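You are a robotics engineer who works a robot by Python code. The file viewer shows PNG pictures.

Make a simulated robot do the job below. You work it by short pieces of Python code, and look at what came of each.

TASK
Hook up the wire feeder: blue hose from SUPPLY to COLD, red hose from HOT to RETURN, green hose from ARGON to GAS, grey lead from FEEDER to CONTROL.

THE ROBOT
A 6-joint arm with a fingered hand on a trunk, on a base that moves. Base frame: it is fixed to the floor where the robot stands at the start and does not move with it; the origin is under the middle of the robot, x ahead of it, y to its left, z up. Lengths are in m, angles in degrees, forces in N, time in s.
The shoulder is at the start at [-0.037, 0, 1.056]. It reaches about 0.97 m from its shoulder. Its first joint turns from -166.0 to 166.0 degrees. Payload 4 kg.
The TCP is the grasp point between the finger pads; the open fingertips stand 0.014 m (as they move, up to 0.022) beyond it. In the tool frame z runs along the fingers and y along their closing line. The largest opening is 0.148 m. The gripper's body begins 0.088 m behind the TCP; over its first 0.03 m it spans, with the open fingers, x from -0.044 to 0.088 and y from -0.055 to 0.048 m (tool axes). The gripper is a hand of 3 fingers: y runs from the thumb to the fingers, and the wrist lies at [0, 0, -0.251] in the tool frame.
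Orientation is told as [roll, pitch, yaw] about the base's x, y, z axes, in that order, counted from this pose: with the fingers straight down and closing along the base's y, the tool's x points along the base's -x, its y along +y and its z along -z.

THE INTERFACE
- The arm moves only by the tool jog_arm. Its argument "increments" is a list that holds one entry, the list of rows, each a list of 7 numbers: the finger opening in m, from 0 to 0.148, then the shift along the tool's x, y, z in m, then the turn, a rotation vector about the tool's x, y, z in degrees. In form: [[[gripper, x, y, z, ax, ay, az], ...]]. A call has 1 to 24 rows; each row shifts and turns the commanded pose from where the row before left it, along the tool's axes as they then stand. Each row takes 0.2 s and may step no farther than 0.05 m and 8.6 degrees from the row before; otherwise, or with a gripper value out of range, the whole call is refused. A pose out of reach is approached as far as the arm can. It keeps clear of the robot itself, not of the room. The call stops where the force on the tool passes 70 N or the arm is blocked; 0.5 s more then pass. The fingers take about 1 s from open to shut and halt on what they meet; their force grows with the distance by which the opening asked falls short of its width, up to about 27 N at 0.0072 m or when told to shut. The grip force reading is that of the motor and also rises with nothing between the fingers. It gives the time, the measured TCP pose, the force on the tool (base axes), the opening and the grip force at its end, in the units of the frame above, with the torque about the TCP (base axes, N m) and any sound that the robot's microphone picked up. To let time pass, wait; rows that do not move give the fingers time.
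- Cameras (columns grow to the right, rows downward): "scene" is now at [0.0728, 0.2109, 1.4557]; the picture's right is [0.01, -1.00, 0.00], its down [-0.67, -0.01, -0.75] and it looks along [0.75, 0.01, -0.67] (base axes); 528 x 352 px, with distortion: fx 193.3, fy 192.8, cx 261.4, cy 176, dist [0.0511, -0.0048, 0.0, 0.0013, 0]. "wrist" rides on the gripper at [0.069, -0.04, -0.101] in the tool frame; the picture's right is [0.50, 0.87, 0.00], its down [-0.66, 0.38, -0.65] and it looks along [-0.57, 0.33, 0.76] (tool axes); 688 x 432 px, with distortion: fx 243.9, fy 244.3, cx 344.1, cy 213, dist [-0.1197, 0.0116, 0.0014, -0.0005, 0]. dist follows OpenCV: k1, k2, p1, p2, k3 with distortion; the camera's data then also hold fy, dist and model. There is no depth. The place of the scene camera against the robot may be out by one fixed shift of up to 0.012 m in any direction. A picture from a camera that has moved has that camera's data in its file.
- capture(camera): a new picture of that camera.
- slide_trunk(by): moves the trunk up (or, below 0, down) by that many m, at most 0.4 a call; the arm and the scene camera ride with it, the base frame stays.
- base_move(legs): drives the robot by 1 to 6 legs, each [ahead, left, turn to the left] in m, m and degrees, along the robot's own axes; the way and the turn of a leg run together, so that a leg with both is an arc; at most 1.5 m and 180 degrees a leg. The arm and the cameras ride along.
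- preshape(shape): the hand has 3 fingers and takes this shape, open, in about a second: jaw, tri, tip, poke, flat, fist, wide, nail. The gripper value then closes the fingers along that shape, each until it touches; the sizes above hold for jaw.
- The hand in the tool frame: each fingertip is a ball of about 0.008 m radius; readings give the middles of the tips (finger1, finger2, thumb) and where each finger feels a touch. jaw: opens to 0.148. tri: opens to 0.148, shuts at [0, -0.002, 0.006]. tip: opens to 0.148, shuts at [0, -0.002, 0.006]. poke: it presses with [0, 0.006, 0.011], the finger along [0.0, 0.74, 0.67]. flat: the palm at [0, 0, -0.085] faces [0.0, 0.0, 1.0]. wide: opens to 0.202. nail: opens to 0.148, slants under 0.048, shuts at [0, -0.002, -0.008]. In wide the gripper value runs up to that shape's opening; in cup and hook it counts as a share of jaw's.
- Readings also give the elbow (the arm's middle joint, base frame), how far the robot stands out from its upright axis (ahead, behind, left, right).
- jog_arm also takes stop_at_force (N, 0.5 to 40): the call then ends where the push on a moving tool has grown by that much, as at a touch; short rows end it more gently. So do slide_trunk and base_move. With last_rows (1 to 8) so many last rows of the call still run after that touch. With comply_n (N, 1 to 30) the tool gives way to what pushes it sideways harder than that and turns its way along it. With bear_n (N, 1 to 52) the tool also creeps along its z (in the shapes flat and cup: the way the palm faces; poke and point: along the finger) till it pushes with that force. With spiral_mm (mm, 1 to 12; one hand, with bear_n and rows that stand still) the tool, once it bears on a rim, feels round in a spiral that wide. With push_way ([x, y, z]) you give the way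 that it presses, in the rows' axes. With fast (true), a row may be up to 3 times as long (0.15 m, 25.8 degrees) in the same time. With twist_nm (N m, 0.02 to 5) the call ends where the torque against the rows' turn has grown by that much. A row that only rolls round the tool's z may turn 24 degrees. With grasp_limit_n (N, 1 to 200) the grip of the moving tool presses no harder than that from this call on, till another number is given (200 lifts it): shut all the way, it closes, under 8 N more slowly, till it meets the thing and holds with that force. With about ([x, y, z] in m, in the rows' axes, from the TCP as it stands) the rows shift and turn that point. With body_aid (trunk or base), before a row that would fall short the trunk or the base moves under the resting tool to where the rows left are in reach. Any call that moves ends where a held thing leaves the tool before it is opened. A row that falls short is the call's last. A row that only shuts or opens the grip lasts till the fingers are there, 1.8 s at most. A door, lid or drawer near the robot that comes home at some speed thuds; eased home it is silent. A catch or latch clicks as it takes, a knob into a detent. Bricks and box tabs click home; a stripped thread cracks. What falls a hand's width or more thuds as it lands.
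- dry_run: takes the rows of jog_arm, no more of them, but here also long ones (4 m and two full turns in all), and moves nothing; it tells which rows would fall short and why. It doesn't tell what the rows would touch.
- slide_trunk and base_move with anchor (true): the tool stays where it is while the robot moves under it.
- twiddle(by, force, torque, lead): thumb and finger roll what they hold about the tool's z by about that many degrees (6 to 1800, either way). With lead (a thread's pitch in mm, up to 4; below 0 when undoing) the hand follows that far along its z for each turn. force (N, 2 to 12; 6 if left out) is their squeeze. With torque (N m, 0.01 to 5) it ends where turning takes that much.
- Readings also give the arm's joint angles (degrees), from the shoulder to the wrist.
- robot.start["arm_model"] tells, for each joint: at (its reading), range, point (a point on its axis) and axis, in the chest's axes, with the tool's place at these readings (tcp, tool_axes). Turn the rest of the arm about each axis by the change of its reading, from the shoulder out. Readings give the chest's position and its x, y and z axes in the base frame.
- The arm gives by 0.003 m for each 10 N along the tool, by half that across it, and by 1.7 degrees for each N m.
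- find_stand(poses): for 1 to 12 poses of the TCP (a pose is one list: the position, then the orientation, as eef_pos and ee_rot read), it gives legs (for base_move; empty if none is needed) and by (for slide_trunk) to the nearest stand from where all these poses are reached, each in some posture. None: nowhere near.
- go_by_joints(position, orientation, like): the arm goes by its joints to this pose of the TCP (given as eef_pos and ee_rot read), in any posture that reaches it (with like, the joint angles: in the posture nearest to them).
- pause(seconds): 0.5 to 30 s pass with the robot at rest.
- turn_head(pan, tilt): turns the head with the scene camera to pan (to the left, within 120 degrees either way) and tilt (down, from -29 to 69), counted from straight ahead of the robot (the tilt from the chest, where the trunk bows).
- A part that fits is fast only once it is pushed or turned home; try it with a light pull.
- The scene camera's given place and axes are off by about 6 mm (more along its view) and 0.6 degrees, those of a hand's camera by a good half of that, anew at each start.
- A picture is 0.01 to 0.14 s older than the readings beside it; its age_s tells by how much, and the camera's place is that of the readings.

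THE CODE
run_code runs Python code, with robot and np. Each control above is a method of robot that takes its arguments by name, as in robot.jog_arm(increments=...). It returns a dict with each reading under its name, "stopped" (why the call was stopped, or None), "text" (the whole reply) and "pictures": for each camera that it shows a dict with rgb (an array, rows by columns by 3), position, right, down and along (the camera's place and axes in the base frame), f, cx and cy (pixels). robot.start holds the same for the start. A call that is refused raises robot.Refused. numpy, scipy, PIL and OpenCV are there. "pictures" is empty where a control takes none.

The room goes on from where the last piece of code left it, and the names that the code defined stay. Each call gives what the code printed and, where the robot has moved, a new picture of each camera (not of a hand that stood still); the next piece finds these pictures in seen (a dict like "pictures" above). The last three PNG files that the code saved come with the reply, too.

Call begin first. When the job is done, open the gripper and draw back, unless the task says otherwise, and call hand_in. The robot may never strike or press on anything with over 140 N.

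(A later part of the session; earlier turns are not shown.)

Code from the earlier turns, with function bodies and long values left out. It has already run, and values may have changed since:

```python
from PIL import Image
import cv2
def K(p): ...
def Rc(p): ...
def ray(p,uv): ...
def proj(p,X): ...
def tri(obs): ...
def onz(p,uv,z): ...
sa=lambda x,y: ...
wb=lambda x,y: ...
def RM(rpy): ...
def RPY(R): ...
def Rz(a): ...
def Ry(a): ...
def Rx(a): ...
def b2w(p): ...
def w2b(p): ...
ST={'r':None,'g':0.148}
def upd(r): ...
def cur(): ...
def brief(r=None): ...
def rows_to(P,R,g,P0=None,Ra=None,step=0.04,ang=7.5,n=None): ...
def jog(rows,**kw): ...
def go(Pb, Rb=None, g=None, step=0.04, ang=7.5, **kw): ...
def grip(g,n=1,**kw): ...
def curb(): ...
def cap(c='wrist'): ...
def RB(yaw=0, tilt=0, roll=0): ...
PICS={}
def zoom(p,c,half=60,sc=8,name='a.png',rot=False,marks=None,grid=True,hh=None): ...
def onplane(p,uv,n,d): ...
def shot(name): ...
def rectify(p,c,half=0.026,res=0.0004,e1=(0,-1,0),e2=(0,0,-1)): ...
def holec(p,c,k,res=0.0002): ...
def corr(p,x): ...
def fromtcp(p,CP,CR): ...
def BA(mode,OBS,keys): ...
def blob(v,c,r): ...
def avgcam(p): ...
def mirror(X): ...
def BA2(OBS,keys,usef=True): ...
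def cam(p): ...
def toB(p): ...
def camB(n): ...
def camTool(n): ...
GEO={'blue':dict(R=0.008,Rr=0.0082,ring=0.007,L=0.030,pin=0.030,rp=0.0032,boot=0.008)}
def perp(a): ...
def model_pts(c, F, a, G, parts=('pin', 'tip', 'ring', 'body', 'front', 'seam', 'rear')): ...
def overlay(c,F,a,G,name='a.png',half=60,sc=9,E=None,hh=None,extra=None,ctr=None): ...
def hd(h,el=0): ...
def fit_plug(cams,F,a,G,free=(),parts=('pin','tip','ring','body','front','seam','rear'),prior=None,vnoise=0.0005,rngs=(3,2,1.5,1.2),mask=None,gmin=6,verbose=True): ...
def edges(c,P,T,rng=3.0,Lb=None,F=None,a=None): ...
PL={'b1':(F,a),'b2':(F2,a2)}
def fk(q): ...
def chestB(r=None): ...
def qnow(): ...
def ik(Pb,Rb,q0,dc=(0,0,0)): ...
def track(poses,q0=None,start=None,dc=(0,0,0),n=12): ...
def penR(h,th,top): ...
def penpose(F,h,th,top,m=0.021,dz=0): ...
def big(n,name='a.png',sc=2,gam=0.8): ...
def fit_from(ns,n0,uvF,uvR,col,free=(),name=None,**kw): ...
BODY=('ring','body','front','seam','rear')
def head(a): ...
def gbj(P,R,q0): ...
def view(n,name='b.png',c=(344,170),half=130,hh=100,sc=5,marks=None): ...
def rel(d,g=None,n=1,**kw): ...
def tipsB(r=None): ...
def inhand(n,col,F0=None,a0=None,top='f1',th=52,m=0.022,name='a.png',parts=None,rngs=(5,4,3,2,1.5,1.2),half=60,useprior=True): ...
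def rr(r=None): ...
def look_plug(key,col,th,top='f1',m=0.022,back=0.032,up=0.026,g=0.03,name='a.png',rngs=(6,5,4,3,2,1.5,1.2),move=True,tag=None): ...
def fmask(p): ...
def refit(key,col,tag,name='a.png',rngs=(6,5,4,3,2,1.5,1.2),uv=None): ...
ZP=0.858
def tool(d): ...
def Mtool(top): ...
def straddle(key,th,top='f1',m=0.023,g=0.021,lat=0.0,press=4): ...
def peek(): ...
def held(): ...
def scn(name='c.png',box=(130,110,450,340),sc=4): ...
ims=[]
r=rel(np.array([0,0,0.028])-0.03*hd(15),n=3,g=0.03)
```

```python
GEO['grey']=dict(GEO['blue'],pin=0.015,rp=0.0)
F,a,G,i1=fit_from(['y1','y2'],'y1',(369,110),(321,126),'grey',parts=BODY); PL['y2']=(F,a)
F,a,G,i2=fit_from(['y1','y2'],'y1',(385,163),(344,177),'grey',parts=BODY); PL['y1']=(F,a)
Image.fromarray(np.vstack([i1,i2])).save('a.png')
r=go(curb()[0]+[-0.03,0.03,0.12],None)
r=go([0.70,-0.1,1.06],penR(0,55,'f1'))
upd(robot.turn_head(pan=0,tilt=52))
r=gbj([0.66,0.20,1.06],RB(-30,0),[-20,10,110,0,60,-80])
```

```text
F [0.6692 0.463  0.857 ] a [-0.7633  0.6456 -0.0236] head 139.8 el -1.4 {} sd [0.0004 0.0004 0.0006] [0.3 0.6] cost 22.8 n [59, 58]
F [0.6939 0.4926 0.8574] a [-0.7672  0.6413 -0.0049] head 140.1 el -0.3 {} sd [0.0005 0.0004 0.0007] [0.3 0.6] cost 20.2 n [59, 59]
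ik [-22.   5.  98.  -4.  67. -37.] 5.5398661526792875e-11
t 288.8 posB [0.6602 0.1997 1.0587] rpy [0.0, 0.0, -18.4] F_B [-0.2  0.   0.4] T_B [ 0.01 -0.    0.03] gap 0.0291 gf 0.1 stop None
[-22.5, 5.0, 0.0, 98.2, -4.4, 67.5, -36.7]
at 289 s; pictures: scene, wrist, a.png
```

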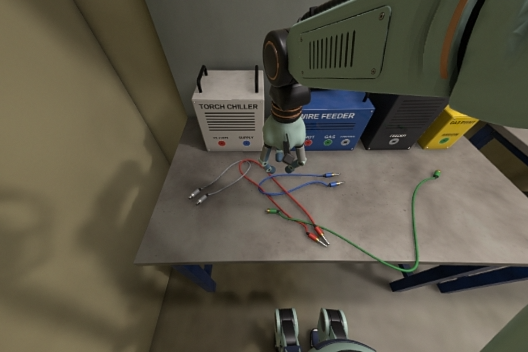

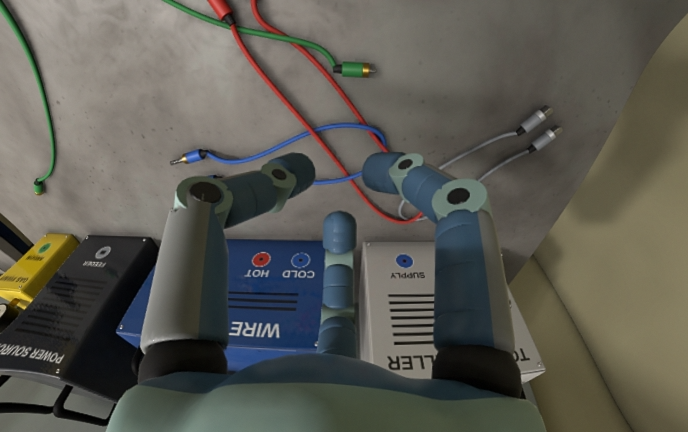

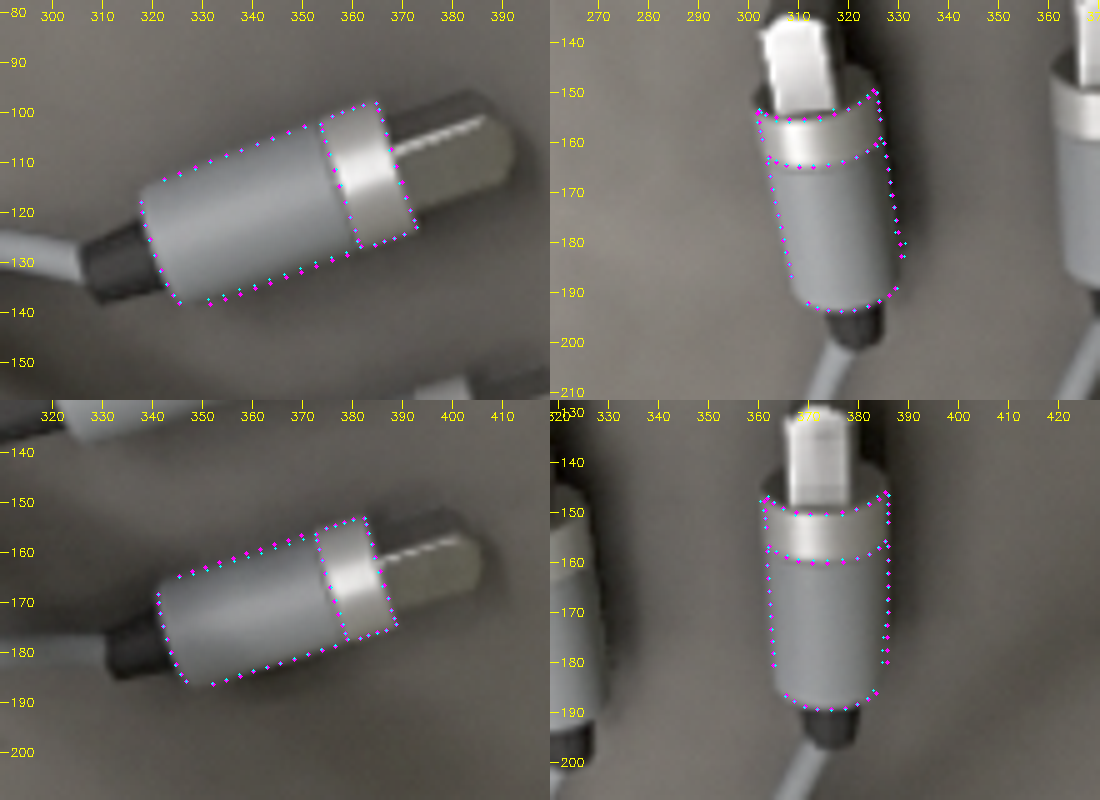

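```python
def vertR(hsingle,top):
    return penR(hsingle,0,top)
F,a=PL['y2']; h=head(a)
R=vertR(h+90,'f2'); t=hd(h+90)
P=np.array([F[0],F[1],0.0])-0.015*hd(h)-0.0065*t+[0,0,0.866]
track([(np.array([0.68,0.35,1.0]),RB(-95,0)),(P+[0,0,0.04],R)])
r=go([0.68,0.35,1.0],RB(-95,0),g=0.036); r=go(P+[0,0,0.04],R); brief()
p=shot('ya'); refit('y2','grey','ya')
```

```text
q [-37.  21.  85.  -7.  65.  44.] margin [127.  90.  49. 157.  48. 128.] min|q5| 65 err 0.0 elbow [0.42 0.15 1.36] wrist [0.68 0.35 1.25]
q [-44.  39.  72.  -8.  62. 117.] margin [120.  79.  62. 156.  50.  55.] min|q5| 62 err 0.0 elbow [0.46 0.23 1.29] wrist [0.68 0.46 1.16]
t 293.4 posB [0.6863 0.4577 0.9065] rpy [-0.2, 0.3, -148.4] F_B [-0.4  0.3 -0.5] T_B [ 0.05 -0.01 -0.02] gap 0.0348 gf 0.1 stop None
    {"joints allow a turn about the tool's z of": [50.0, -290.0]}
F [0.6691 0.464  0.8581] a [-0.7562  0.6543  0.0072] head 139.1 el 0.4 {} sd [0.0002 0.0003 0.0005] [0.9 1.3] cost 3.6 n [51]
at 294 s; pictures: scene, wrist, a.png
```

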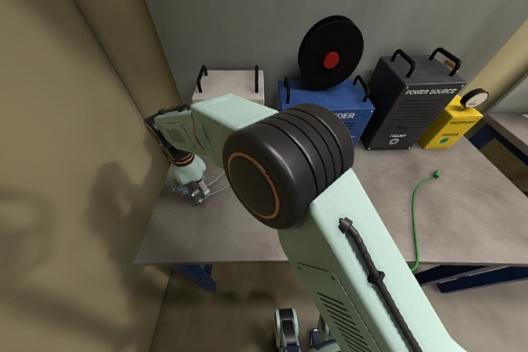

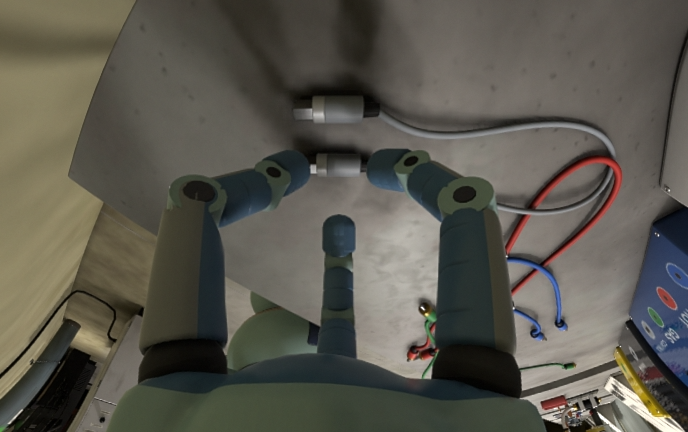

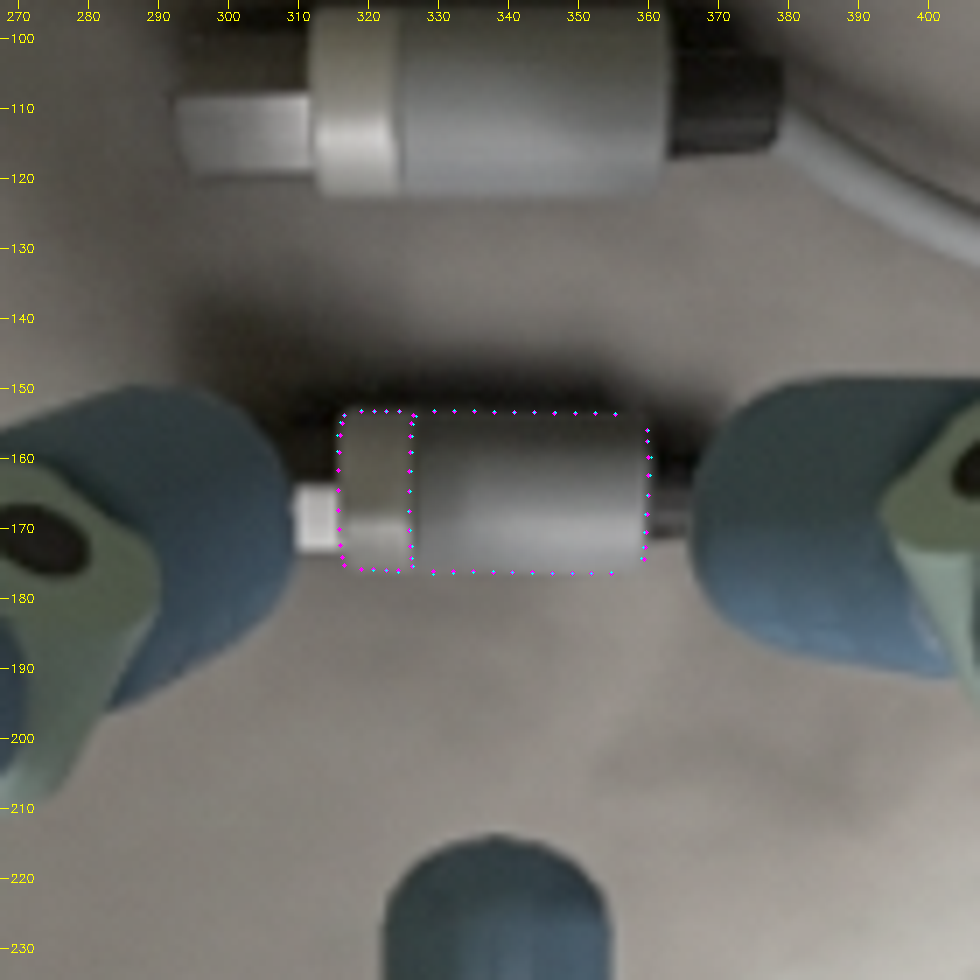

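```python
r=rel([0,0,-0.03],n=6,stop_at_force=3); r=rel([0,0,-0.016],n=8,stop_at_force=2.5); print(tipsB()); brief()
ims=[]; r=rel([0,0,0.0005]); peek()
r=grip(0.0,3,grasp_limit_n=10); peek(); print(ST['r']['fingertips'])
r=rel([0,0,0.012],n=3); peek(); r=upd(robot.pause(seconds=3)); peek(); print(ST['r']['fingertips'])
Image.fromarray(np.hstack(ims)).save('a.png')
```

```text
STOP stopped in row 8: the force on the tool changed by as much as was asked; the commanded pose now lies on the row's line, as far along as the tool got
[[0.7131 0.4545 0.8599]
 [0.6691 0.4397 0.8591]
 [0.6787 0.4833 0.8595]]
t 297.7 posB [0.6867 0.4591 0.8653] rpy [-0.2, 0.4, -148.2] F_B [-1.1  0.3 -0.5] T_B [-0.02  0.01  0.  ] gap 0.0358 gf 0.1 stop stopped in row 8: the force on the tool changed by as much as was asked; the commanded pose now lies on the row's line, as far along as the tool got
    {'touch': [None, [-0.0202, 0.0157, 0.0156], None], "joints allow a turn about the tool's z of": [50.0, -290.0], 'stopped in row 8': "the force on the tool changed by as much as was asked; the commanded pose now lies on the row's line, as far along as the tool got"}
     r [0.0268 0.0262 0.0255] z [0.0055 0.006  0.0059] gap 0.0361 gf 0.1 t 298.6 touch None [-0.052  -0.1526  0.32  ]
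     r [0.0082 0.0208 0.0109] z [0.0023 0.0055 0.0046] gap 0.0162 gf 10.0 t 301.0 touch [[0.0041, 0.0048, 0.005], [-0.0134, 0.0076, 0.0071], [-0.0049, -0.0085, 0.0056]] [-0.0057  0.0216  0.92  ]
[[0.0074, 0.0036, 0.0023], [-0.0186, 0.0093, 0.0055], [-0.0002, -0.0109, 0.0046]]
     r [0.0089 0.0197 0.0109] z [0.0013 0.006  0.0046] gap 0.0172 gf 10.4 t 302.5 touch [[0.0038, 0.0033, 0.0062], [-0.0114, 0.0075, 0.0069], [-0.004, -0.0072, 0.0047]] [-0.328   0.2413 -0.11  ]
     r [0.0078 0.0206 0.0109] z [0.0017 0.0062 0.0046] gap 0.0164 gf 10.4 t 306.0 touch [[0.0027, 0.0044, 0.0062], [-0.0133, 0.007, 0.0076], [-0.0038, -0.0085, 0.0046]] [-0.1733  0.1992 -0.9   ]
[[0.0076, 0.0016, 0.0017], [-0.018, 0.01, 0.0062], [-0.0002, -0.0109, 0.0046]]
at 306 s; pictures: scene, wrist, a.png
```

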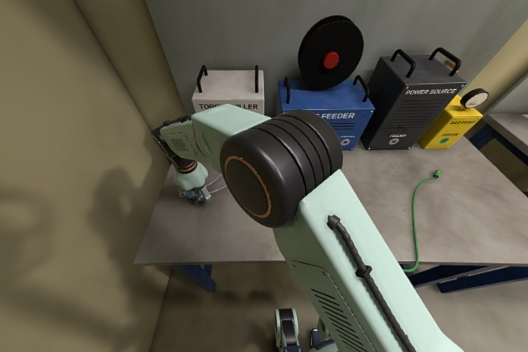

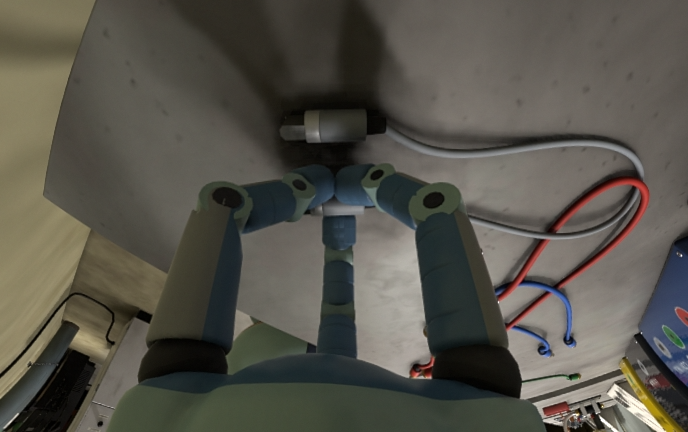

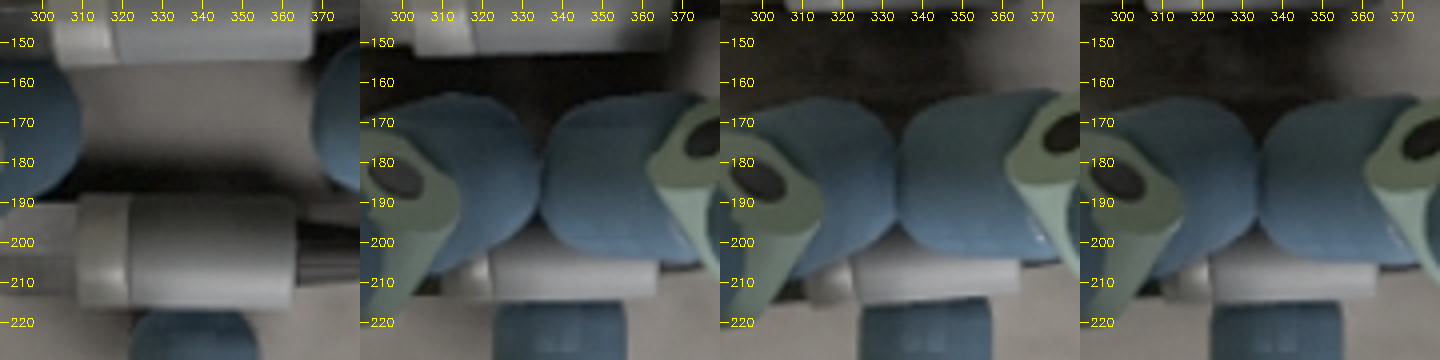

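```python
ims=[]
r=rel([0,0,0.04],n=3)
r=go([0.65,0.33,0.92],RB(-110,0),step=0.012,ang=4); peek()
r=go([0.66,0.12,0.92],RB(-60,0),step=0.012,ang=4); peek()
r=go([0.68,0.0,0.92],RB(-40,0),step=0.012,ang=4); peek()
p,i2=scn('a.png',box=(150,110,400,290),sc=5)
```

```text
r [0.0078 0.0205 0.0109] z [0.0017 0.0057 0.0046] gap 0.0155 gf 10.0 t 310.5 touch [[0.0024, 0.0046, 0.0071], [-0.013, 0.0077, 0.0075], [-0.0035, -0.0077, 0.0047]] [-0.4258 -0.0346 -0.18  ]
     r [0.0078 0.0211 0.0109] z [0.0017 0.0075 0.0046] gap 0.0155 gf 10.3 t 314.9 touch [[0.0031, 0.0047, 0.0066], [-0.0128, 0.0082, 0.007], [-0.0034, -0.0077, 0.0046]] [ 0.0158  0.3235 -0.54  ]
     r [0.0086 0.0191 0.0109] z [0.0019 0.0057 0.0046] gap 0.0157 gf 10.2 t 318.1 touch [[0.0027, 0.0029, 0.0059], [-0.0127, 0.008, 0.0075], [-0.0043, -0.0075, 0.0048]] [-0.3695  0.1886 -0.16  ]
at 319 s; pictures: scene, wrist, a.png
```

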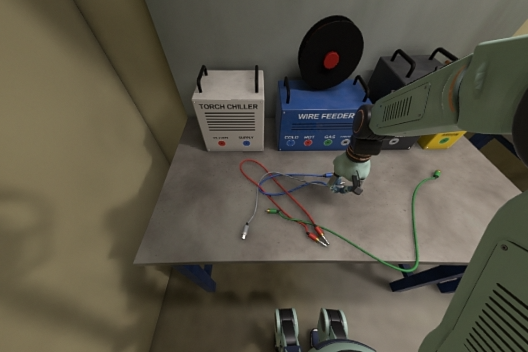

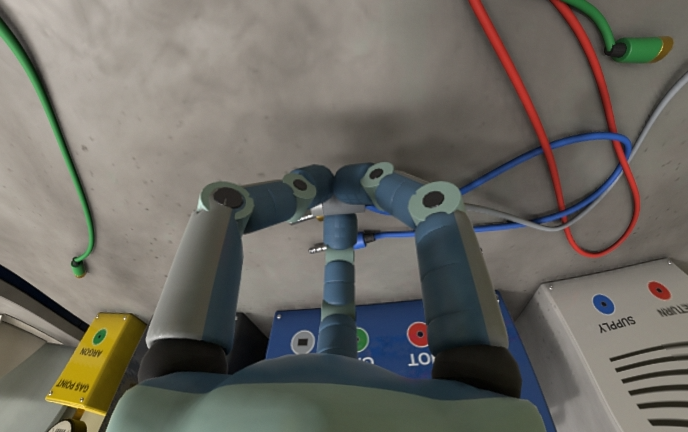

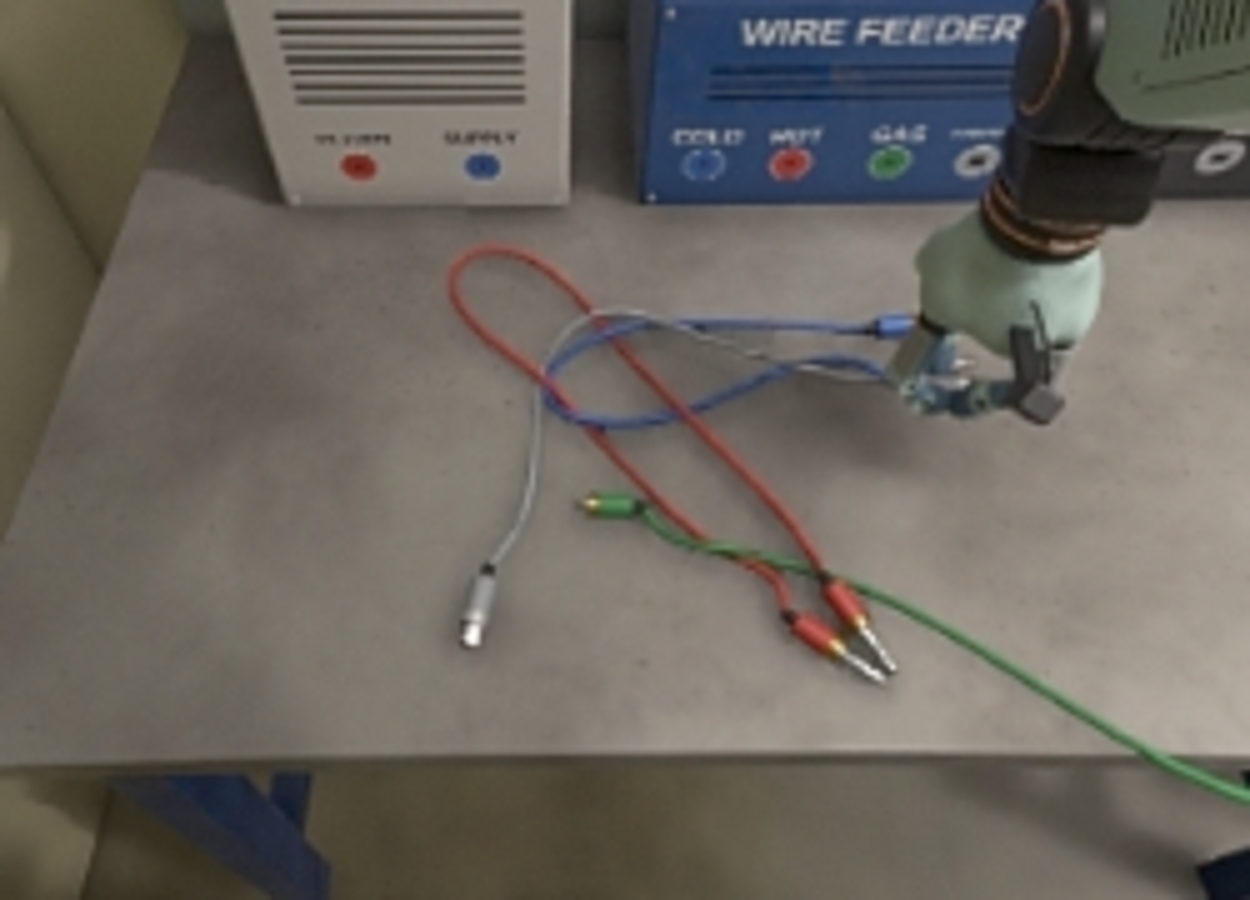

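```python
view('h6','a.png',c=(590,170),half=90,hh=90,sc=6)
```

```text
at 319 s; pictures: a.png
```

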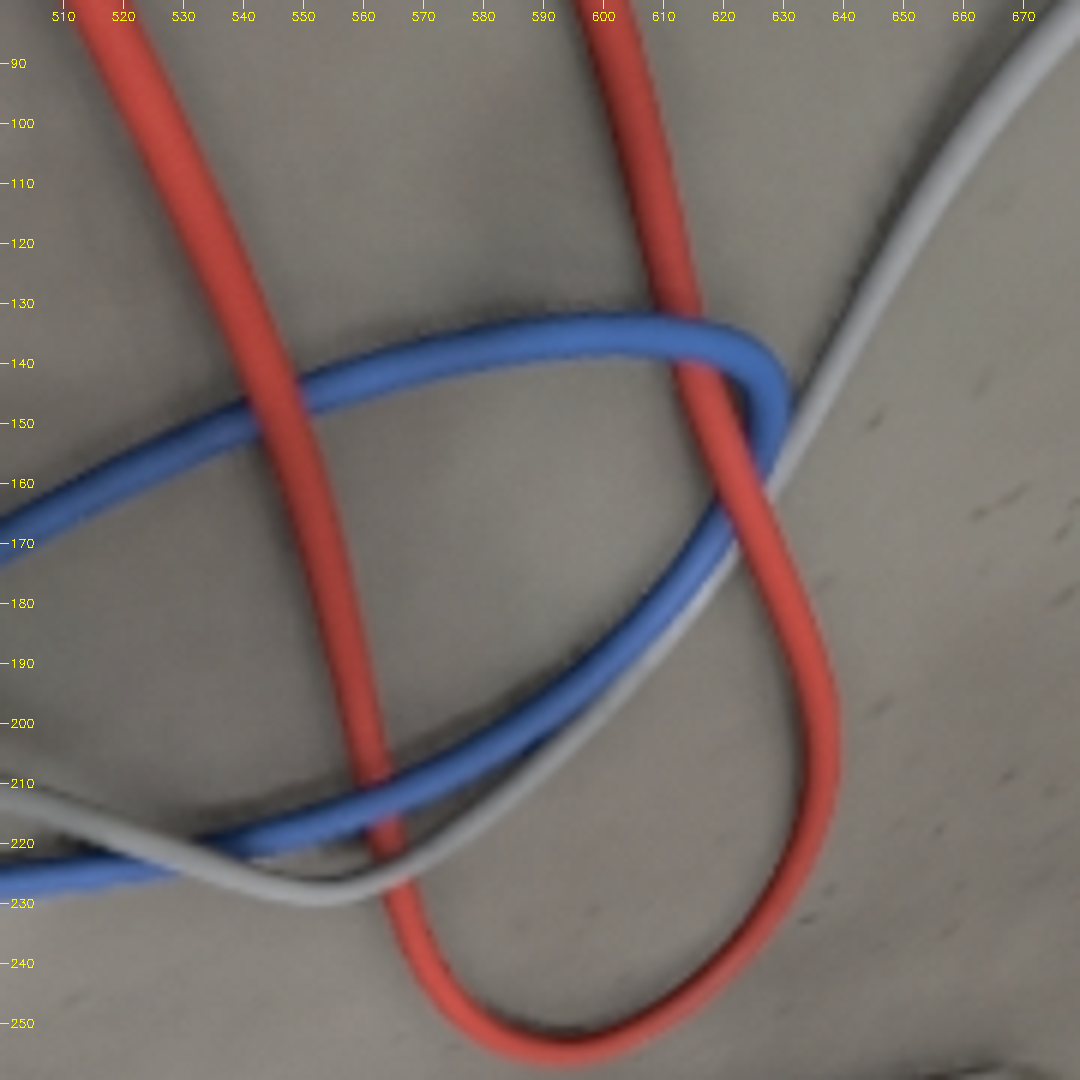

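```python
ims=[]; sc_=[]
for Pb in ([0.74,-0.10,0.90],[0.77,-0.19,0.90],[0.77,-0.26,0.90]):
    r=go(Pb,RB(-30,0),step=0.01,ang=4); peek()
    sc_.append(scn(None,box=(200,140,370,260),sc=4)[1])
Image.fromarray(np.vstack([np.hstack(sc_[:2]),np.hstack([sc_[2],sc_[2]*0])])).save('a.png')
```

```text
r [0.0073 0.0207 0.0108] z [0.0026 0.007  0.0043] gap 0.0152 gf 9.9 t 322.2 touch [[0.0035, 0.0037, 0.007], [-0.0136, 0.0078, 0.0067], [-0.004, -0.0076, 0.0048]] [ 0.084   0.2584 -0.38  ]
     r [0.0073 0.0208 0.0108] z [0.0026 0.0071 0.0043] gap 0.0152 gf 10.2 t 325.3 touch [[0.0026, 0.0042, 0.0064], [-0.0125, 0.0079, 0.007], [-0.0037, -0.0069, 0.0046]] [ 0.1619  0.4873 -0.2   ]
     r [0.0082 0.0206 0.0108] z [0.0013 0.0075 0.0043] gap 0.0154 gf 10.2 t 327.7 touch [[0.0026, 0.005, 0.0071], [-0.0131, 0.0081, 0.0071], [-0.0045, -0.0066, 0.0052]] [-0.0763  0.026   0.19  ]
at 328 s; pictures: scene, wrist, a.png
```

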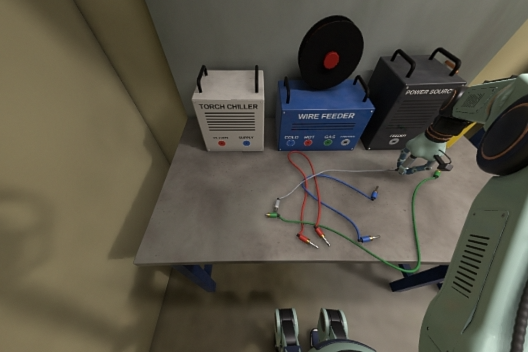

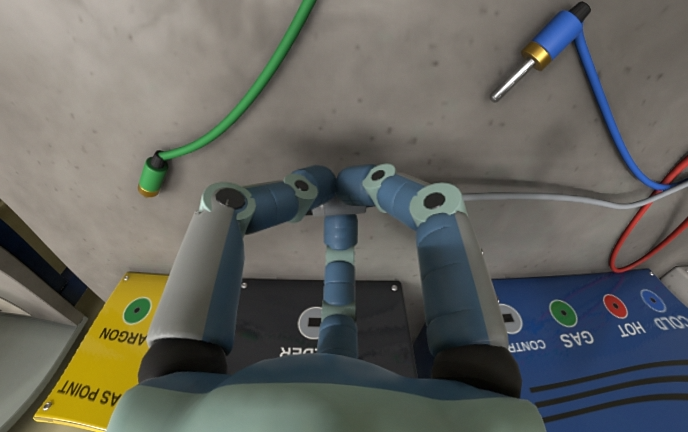

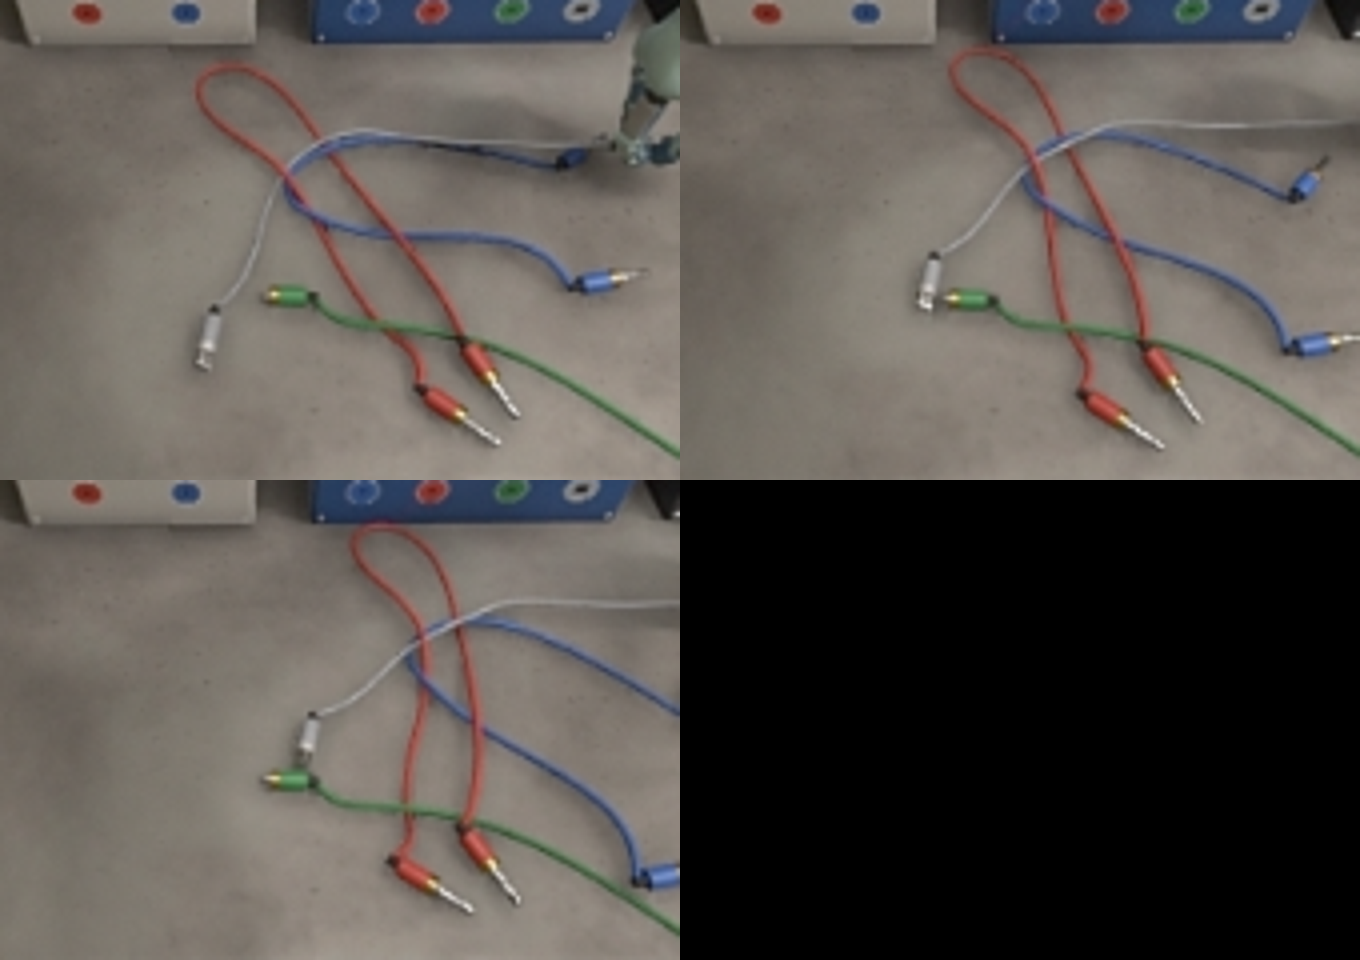

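```python
def setdown(g=0.036,up=0.05,fast=None):
    z=curb()[0][2]
    if z>0.878: r=rel([0,0,0.876-z],n=max(2,int((z-0.876)/0.012)+1),stop_at_force=4)
    r=rel([0,0,-0.016],n=8,stop_at_force=2.5); print(rr())
    r=rel([0,0,0.0008]); r=grip(g,2); r=rel([0,0,up],n=4); return r
r=go([0.76,-0.24,0.90],None,step=0.01)
setdown()
r=go([0.68,0.10,0.99],RB(-30,0),g=0.148); shot('t1'); big('t1','a.png')
r=go([0.70,0.08,0.94],RB(-30,0),g=0.148); shot('t2'); big('t2','b.png')
```

```text
STOP stopped in row 8: the force on the tool changed by as much as was asked; the commanded pose now lies on the row's line, as far along as the tool got
r [0.0082 0.0207 0.0108] z [0.0013 0.0065 0.0043] gap 0.0152 gf 10.1 t 332.3 touch [[0.0032, 0.0046, 0.0071], [-0.0138, 0.0081, 0.007], [-0.0037, -0.0065, 0.0051]]
at 339 s; pictures: scene, wrist, a.png, b.png
```

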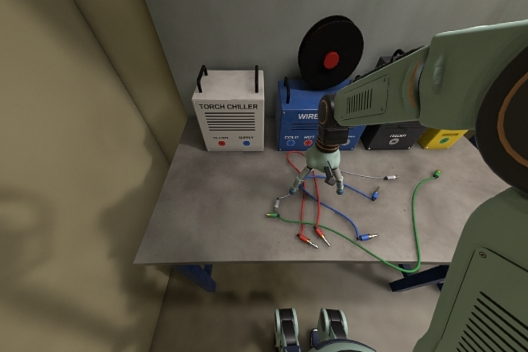

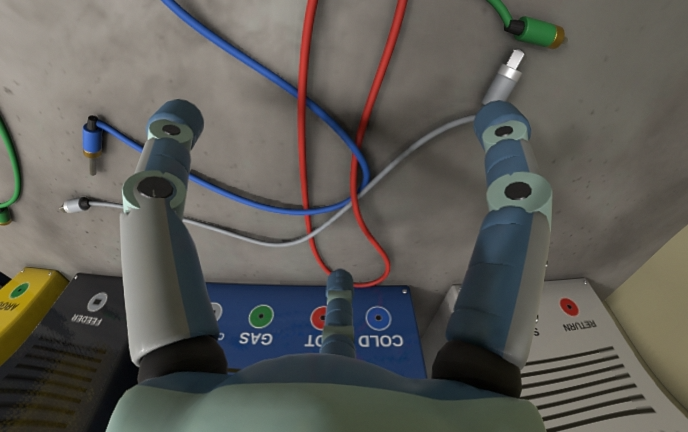

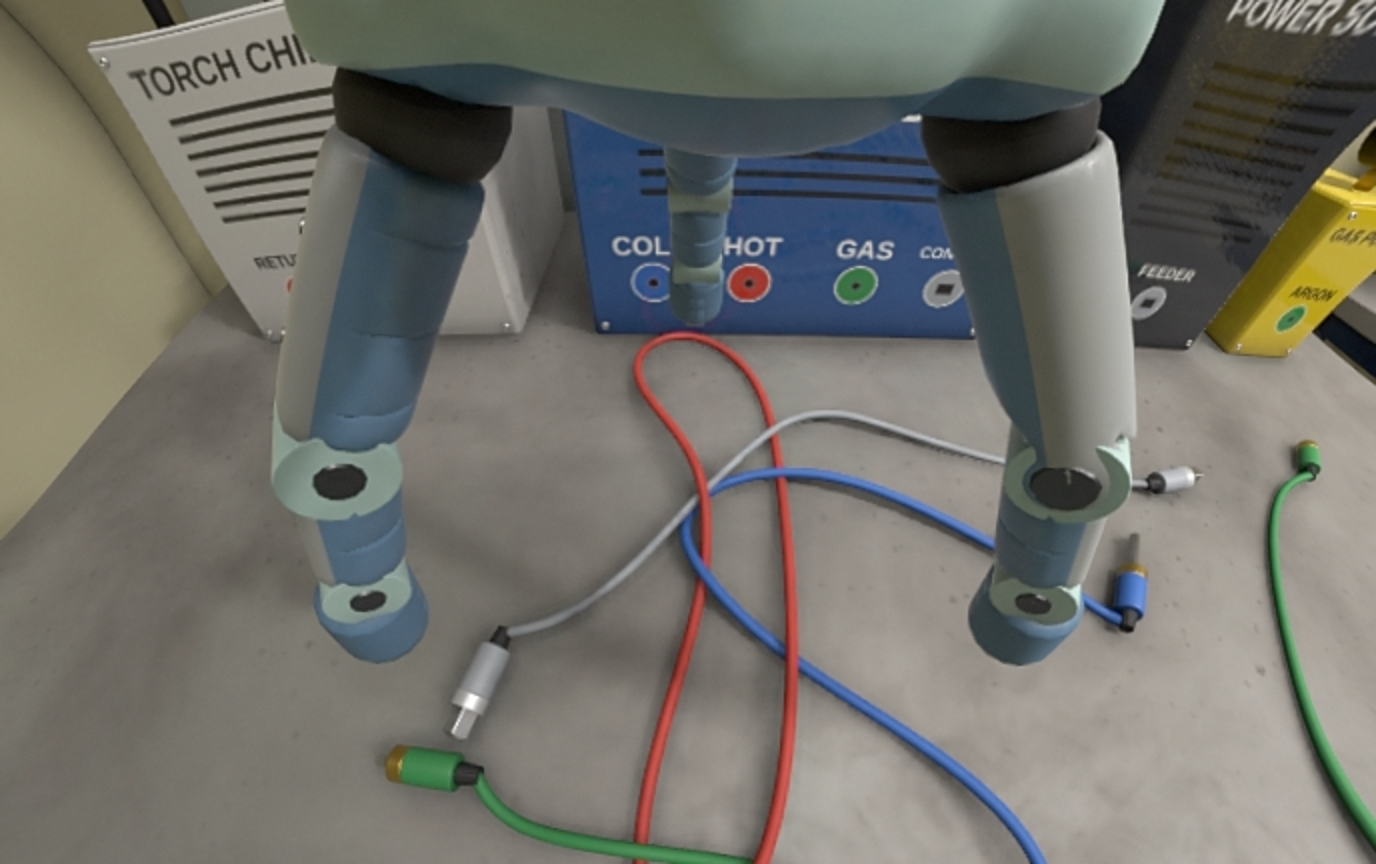

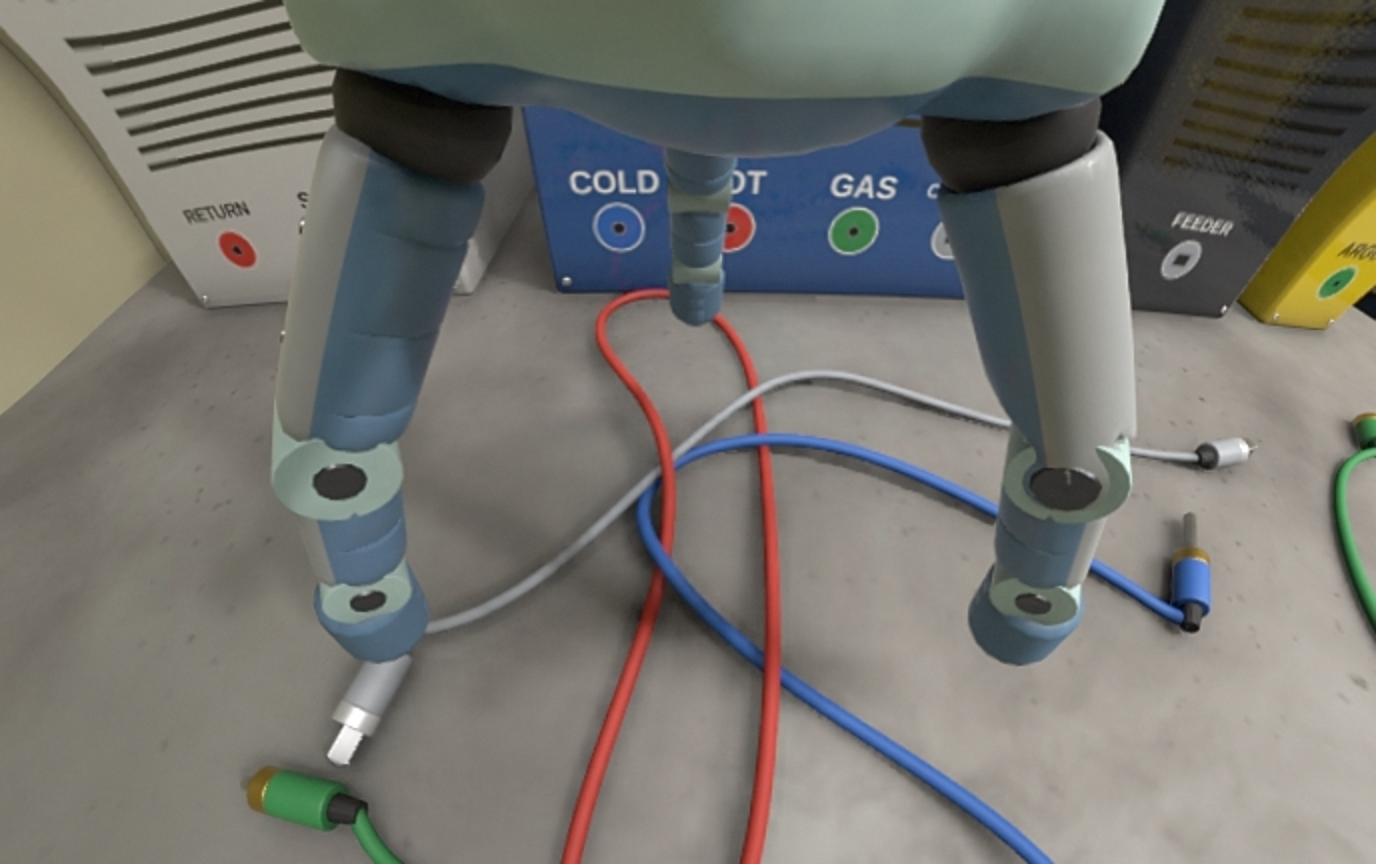

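```python
r=go([0.56,0.06,0.97],RB(-30,0),g=0.148); shot('t3')
def topview(ns,name='a.png',u=(0.42,0.93),v=(-0.56,0.62),res=0.0008,z=0.856,scene=None):
    us=np.arange(u[1],u[0],-res); vs=np.arange(v[1],v[0],-res); V,U=np.meshgrid(vs,us)
    X=np.stack([U,V,np.full_like(U,z)],-1).reshape(-1,3); out=np.zeros(U.shape+(3,),np.uint8); best=np.full(U.shape,-1.)
    for n in ns:
        c=camB(n) if isinstance(n,str) else toB(n); Y=(X-c['position'])@Rc(c); 
        Kk=K(c); x=Y[:,0]/Y[:,2]; y=Y[:,1]/Y[:,2]; r2=x*x+y*y; k1,k2,p1,p2,_=c['dist']; f=1+k1*r2+k2*r2*r2
        uu=(Kk[0,0]*(x*f+2*p1*x*y+p2*(r2+2*x*x))+Kk[0,2]).reshape(U.shape).astype(np.float32); vv=(Kk[1,1]*(y*f+p1*(r2+2*y*y)+2*p2*x*y)+Kk[1,2]).reshape(U.shape).astype(np.float32)
        H,W=c['rgb'].shape[:2]; ok=((Y[:,2]>0)&(r2<4)).reshape(U.shape)&(uu>0)&(uu<W-1)&(vv>0)&(vv<H-1)
        if isinstance(n,str): ok&=cv2.remap(HM,uu,vv,cv2.INTER_NEAREST)==0
        q=np.where(ok,1/np.linalg.norm(Y,axis=1).reshape(U.shape),-1); m=q>best
        out[m]=cv2.remap(c['rgb'],uu,vv,cv2.INTER_CUBIC)[m]; best=np.maximum(best,q)
    out=(255*(out/255.)**0.8).astype(np.uint8)
    for a_ in np.arange(np.ceil(u[0]*20)/20,u[1],0.05):
        y=int((u[1]-a_)/res); cv2.putText(out,'%.2f'%a_,(2,y+4),0,0.4,(255,255,0),1)
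        for b_ in np.arange(np.ceil(v[0]*20)/20,v[1],0.05): cv2.drawMarker(out,(int((v[1]-b_)/res),y),(255,255,0),cv2.MARKER_CROSS,4,1)
    for b_ in np.arange(np.ceil(v[0]*20)/20,v[1],0.05): cv2.putText(out,'%.2f'%b_,(int((v[1]-b_)/res)-16,12),0,0.4,(255,255,0),1)
    Image.fromarray(out).save(name); TV.update(u=u,v=v,res=res)
TV={}
def tv(x,y): return np.array([TV['u'][1]-y*TV['res'],TV['v'][1]-x*TV['res'],ZP])
def setpl(key,f,r_): F=tv(*f); a=F-tv(*r_); PL[key]=(F,a/np.linalg.norm(a)); print(key,F,round(head(a)))
HM=np.zeros((432,688),np.uint8)
for poly in ([(115,95),(208,95),(208,150),(192,200),(230,350),(320,345),(320,262),(358,262),(358,345),(440,345),(470,200),(468,95),(535,95),(558,200),(530,400),(560,432),(100,432),(130,380),(112,200)],):
    cv2.fillPoly(HM,[np.array(poly)],1)
topview(['t1','t2','t3'])
```

```text
at 341 s; pictures: scene, wrist, a.png
```

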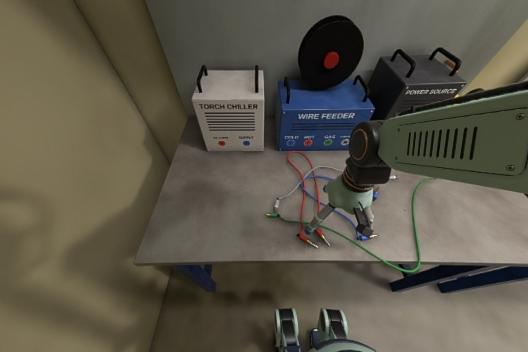

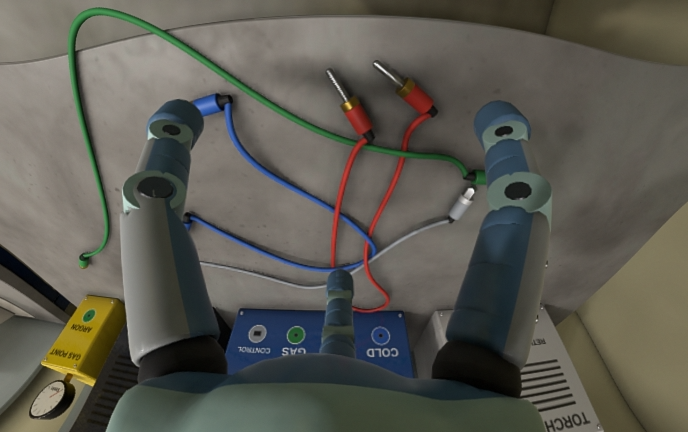

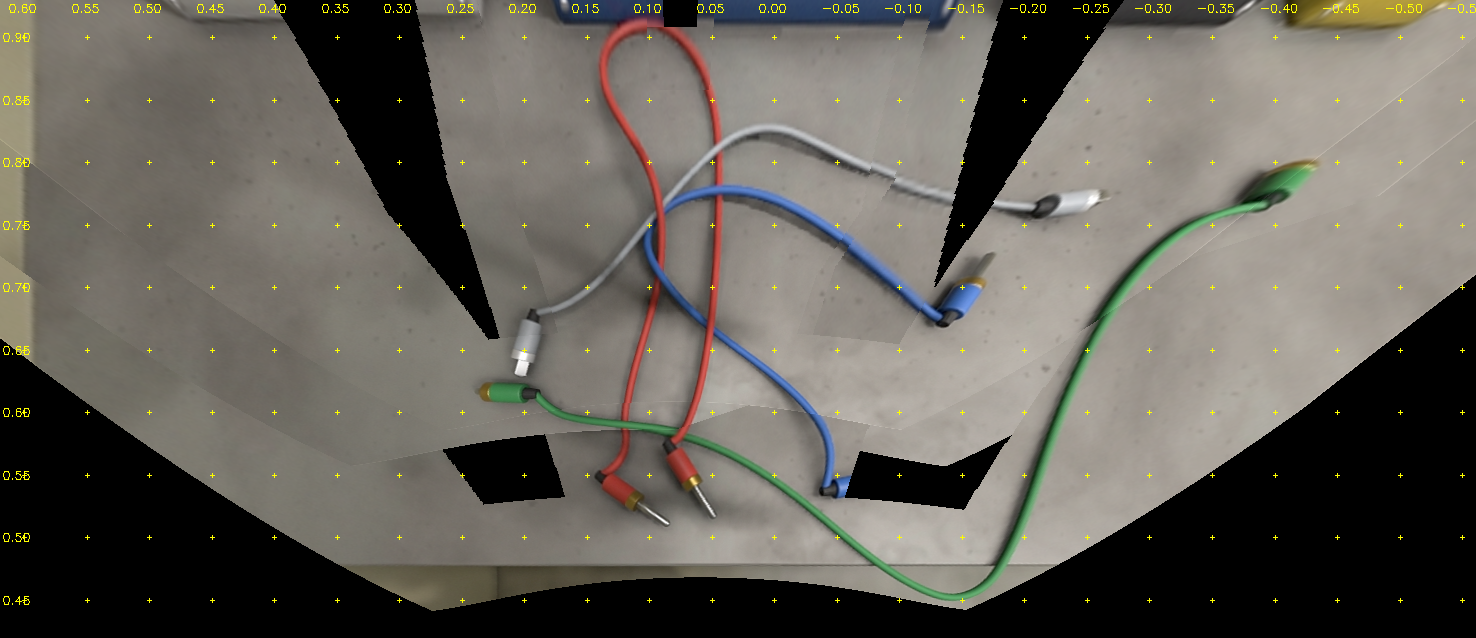

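```python
def yaw_of(R): return np.degrees(np.arctan2(R[1,1],R[0,1]))-90
def wrap(a): return (a+180)%360-180
def q6est(P,yaw):
    c,_=chestB(); return -91-yaw+np.degrees(np.arctan2(P[1]-c[1],P[0]-c[0]-0.03))
def cur_yaw():
    P,R=curb(); y=yaw_of(R); q6=qnow()[5]
    return y+360*round((q6est(P,y)-q6)/360)
def go_v(P,yaw,g=None,step=0.04,ang=7.5,**kw):
    P0=curb()[0]; y0=cur_yaw(); k=int(np.ceil(max(abs(yaw-y0),1)/120)); P=np.array(P,float)
    for i in range(1,k+1):
        r=go(P0+(P-P0)*i/k,RB(y0+(yaw-y0)*i/k,0),g=g,step=step,ang=ang,**kw)
        if r['stopped']: break
    return r
FH={'th':-90,'f1':150,'f2':30}
def optsA(key,dh,Pend):
    F,a=PL[key];h=head(a);out=[]
    for top in FH:
        for side in(1,-1):
            y=wrap(h+90*side-FH[top])
            for yy in(y,y-360):
                q=(q6est(F,yy),q6est(Pend,yy+dh))
                if max(abs(q[0]),abs(q[1]))<160: out.append((top,side,round(yy),np.round(q)))
    return out
def poseA(key,top,side,s=0.015):
    F,a=PL[key];h=head(a); t=hd(h+90*side)
    y=wrap(h+90*side-FH[top]); return np.array([F[0],F[1],0.866])-s*hd(h)-0.0065*t,y
def hoverA(key,col,top,side,yaw,up=0.04,rngs=(9,7,5,4,3,2,1.5,1.2)):
    P,y=poseA(key,top,side); y=yaw+wrap(y-yaw)
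    P0=curb()[0]
    if np.linalg.norm(P0[:2]-P[:2])>0.04 or abs(cur_yaw()-y)>20: go_v([P[0],P[1],max(P0[2],0.92)],y,g=0.036)
    go_v(P+[0,0,up],y,g=0.036); tag='L%d'%len(PICS); shot(tag); refit(key,col,tag,rngs=rngs); return tag
def pickA(key,top,side,lim=10,lift=0.04,s=0.015):
    P,y=poseA(key,top,side,s); y0=cur_yaw(); y=y0+wrap(y-y0)
    r=go_v(P+[0,0,0.024],y,g=0.036,step=0.02)
    r=rel([0,0,-0.016],n=4,stop_at_force=3)
    if not r['stopped']: r=rel([0,0,-0.013],n=7,stop_at_force=2.5)
    print(tipsB()[:,2],rr())
    if tipsB()[:,2].min()>0.8625: print('too high'); return False
    r=rel([0,0,0.0005]); r=grip(0.0,3,grasp_limit_n=lim); print(rr())
    r=rel([0,0,lift],n=5); print(rr()); return held()
setpl('r1',(695,485),(673,450)); setpl('r2',(635,500),(603,478)); setpl('g2',(481,391),(524,393)); setpl('y1',(523,362),(531,322)); setpl('b1',(974,282),(950,313)); setpl('y2',(1092,200),(1052,207)); setpl('g1',(1300,168),(1275,197)); setpl('b2',(875,484),(837,489))
print(optsA('r1',20,[0.62,-0.13]))
```

```text
r1 [0.542 0.064 0.858] -148
r2 [0.53  0.112 0.858] -125
g2 [0.6172 0.2352 0.858 ] 87
y1 [0.6404 0.2016 0.858 ] 169
b1 [ 0.7044 -0.1592  0.858 ] -38
y2 [ 0.77   -0.2536  0.858 ] -80
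g1 [ 0.7956 -0.42    0.858 ] -41
b2 [ 0.5428 -0.08    0.858 ] -83
[('th', -1, -148, array([60., 13.])), ('f1', 1, -208, array([120.,  73.])), ('f1', -1, -28, array([ -60., -107.])), ('f2', 1, -88, array([ -0., -47.]))]
at 341 s; pictures: none, as the robot has not moved
```

```python
tag=hoverA('r1','red','f2',1,-88)
```

```text
F [0.5384 0.0642 0.8577] a [-0.8741 -0.4851 -0.023 ] head -151.0 el -1.3 {} sd [0.0003 0.0003 0.0006] [1.1 1.5] cost 7.2 n [49]
at 344 s; pictures: scene, wrist, a.png
```

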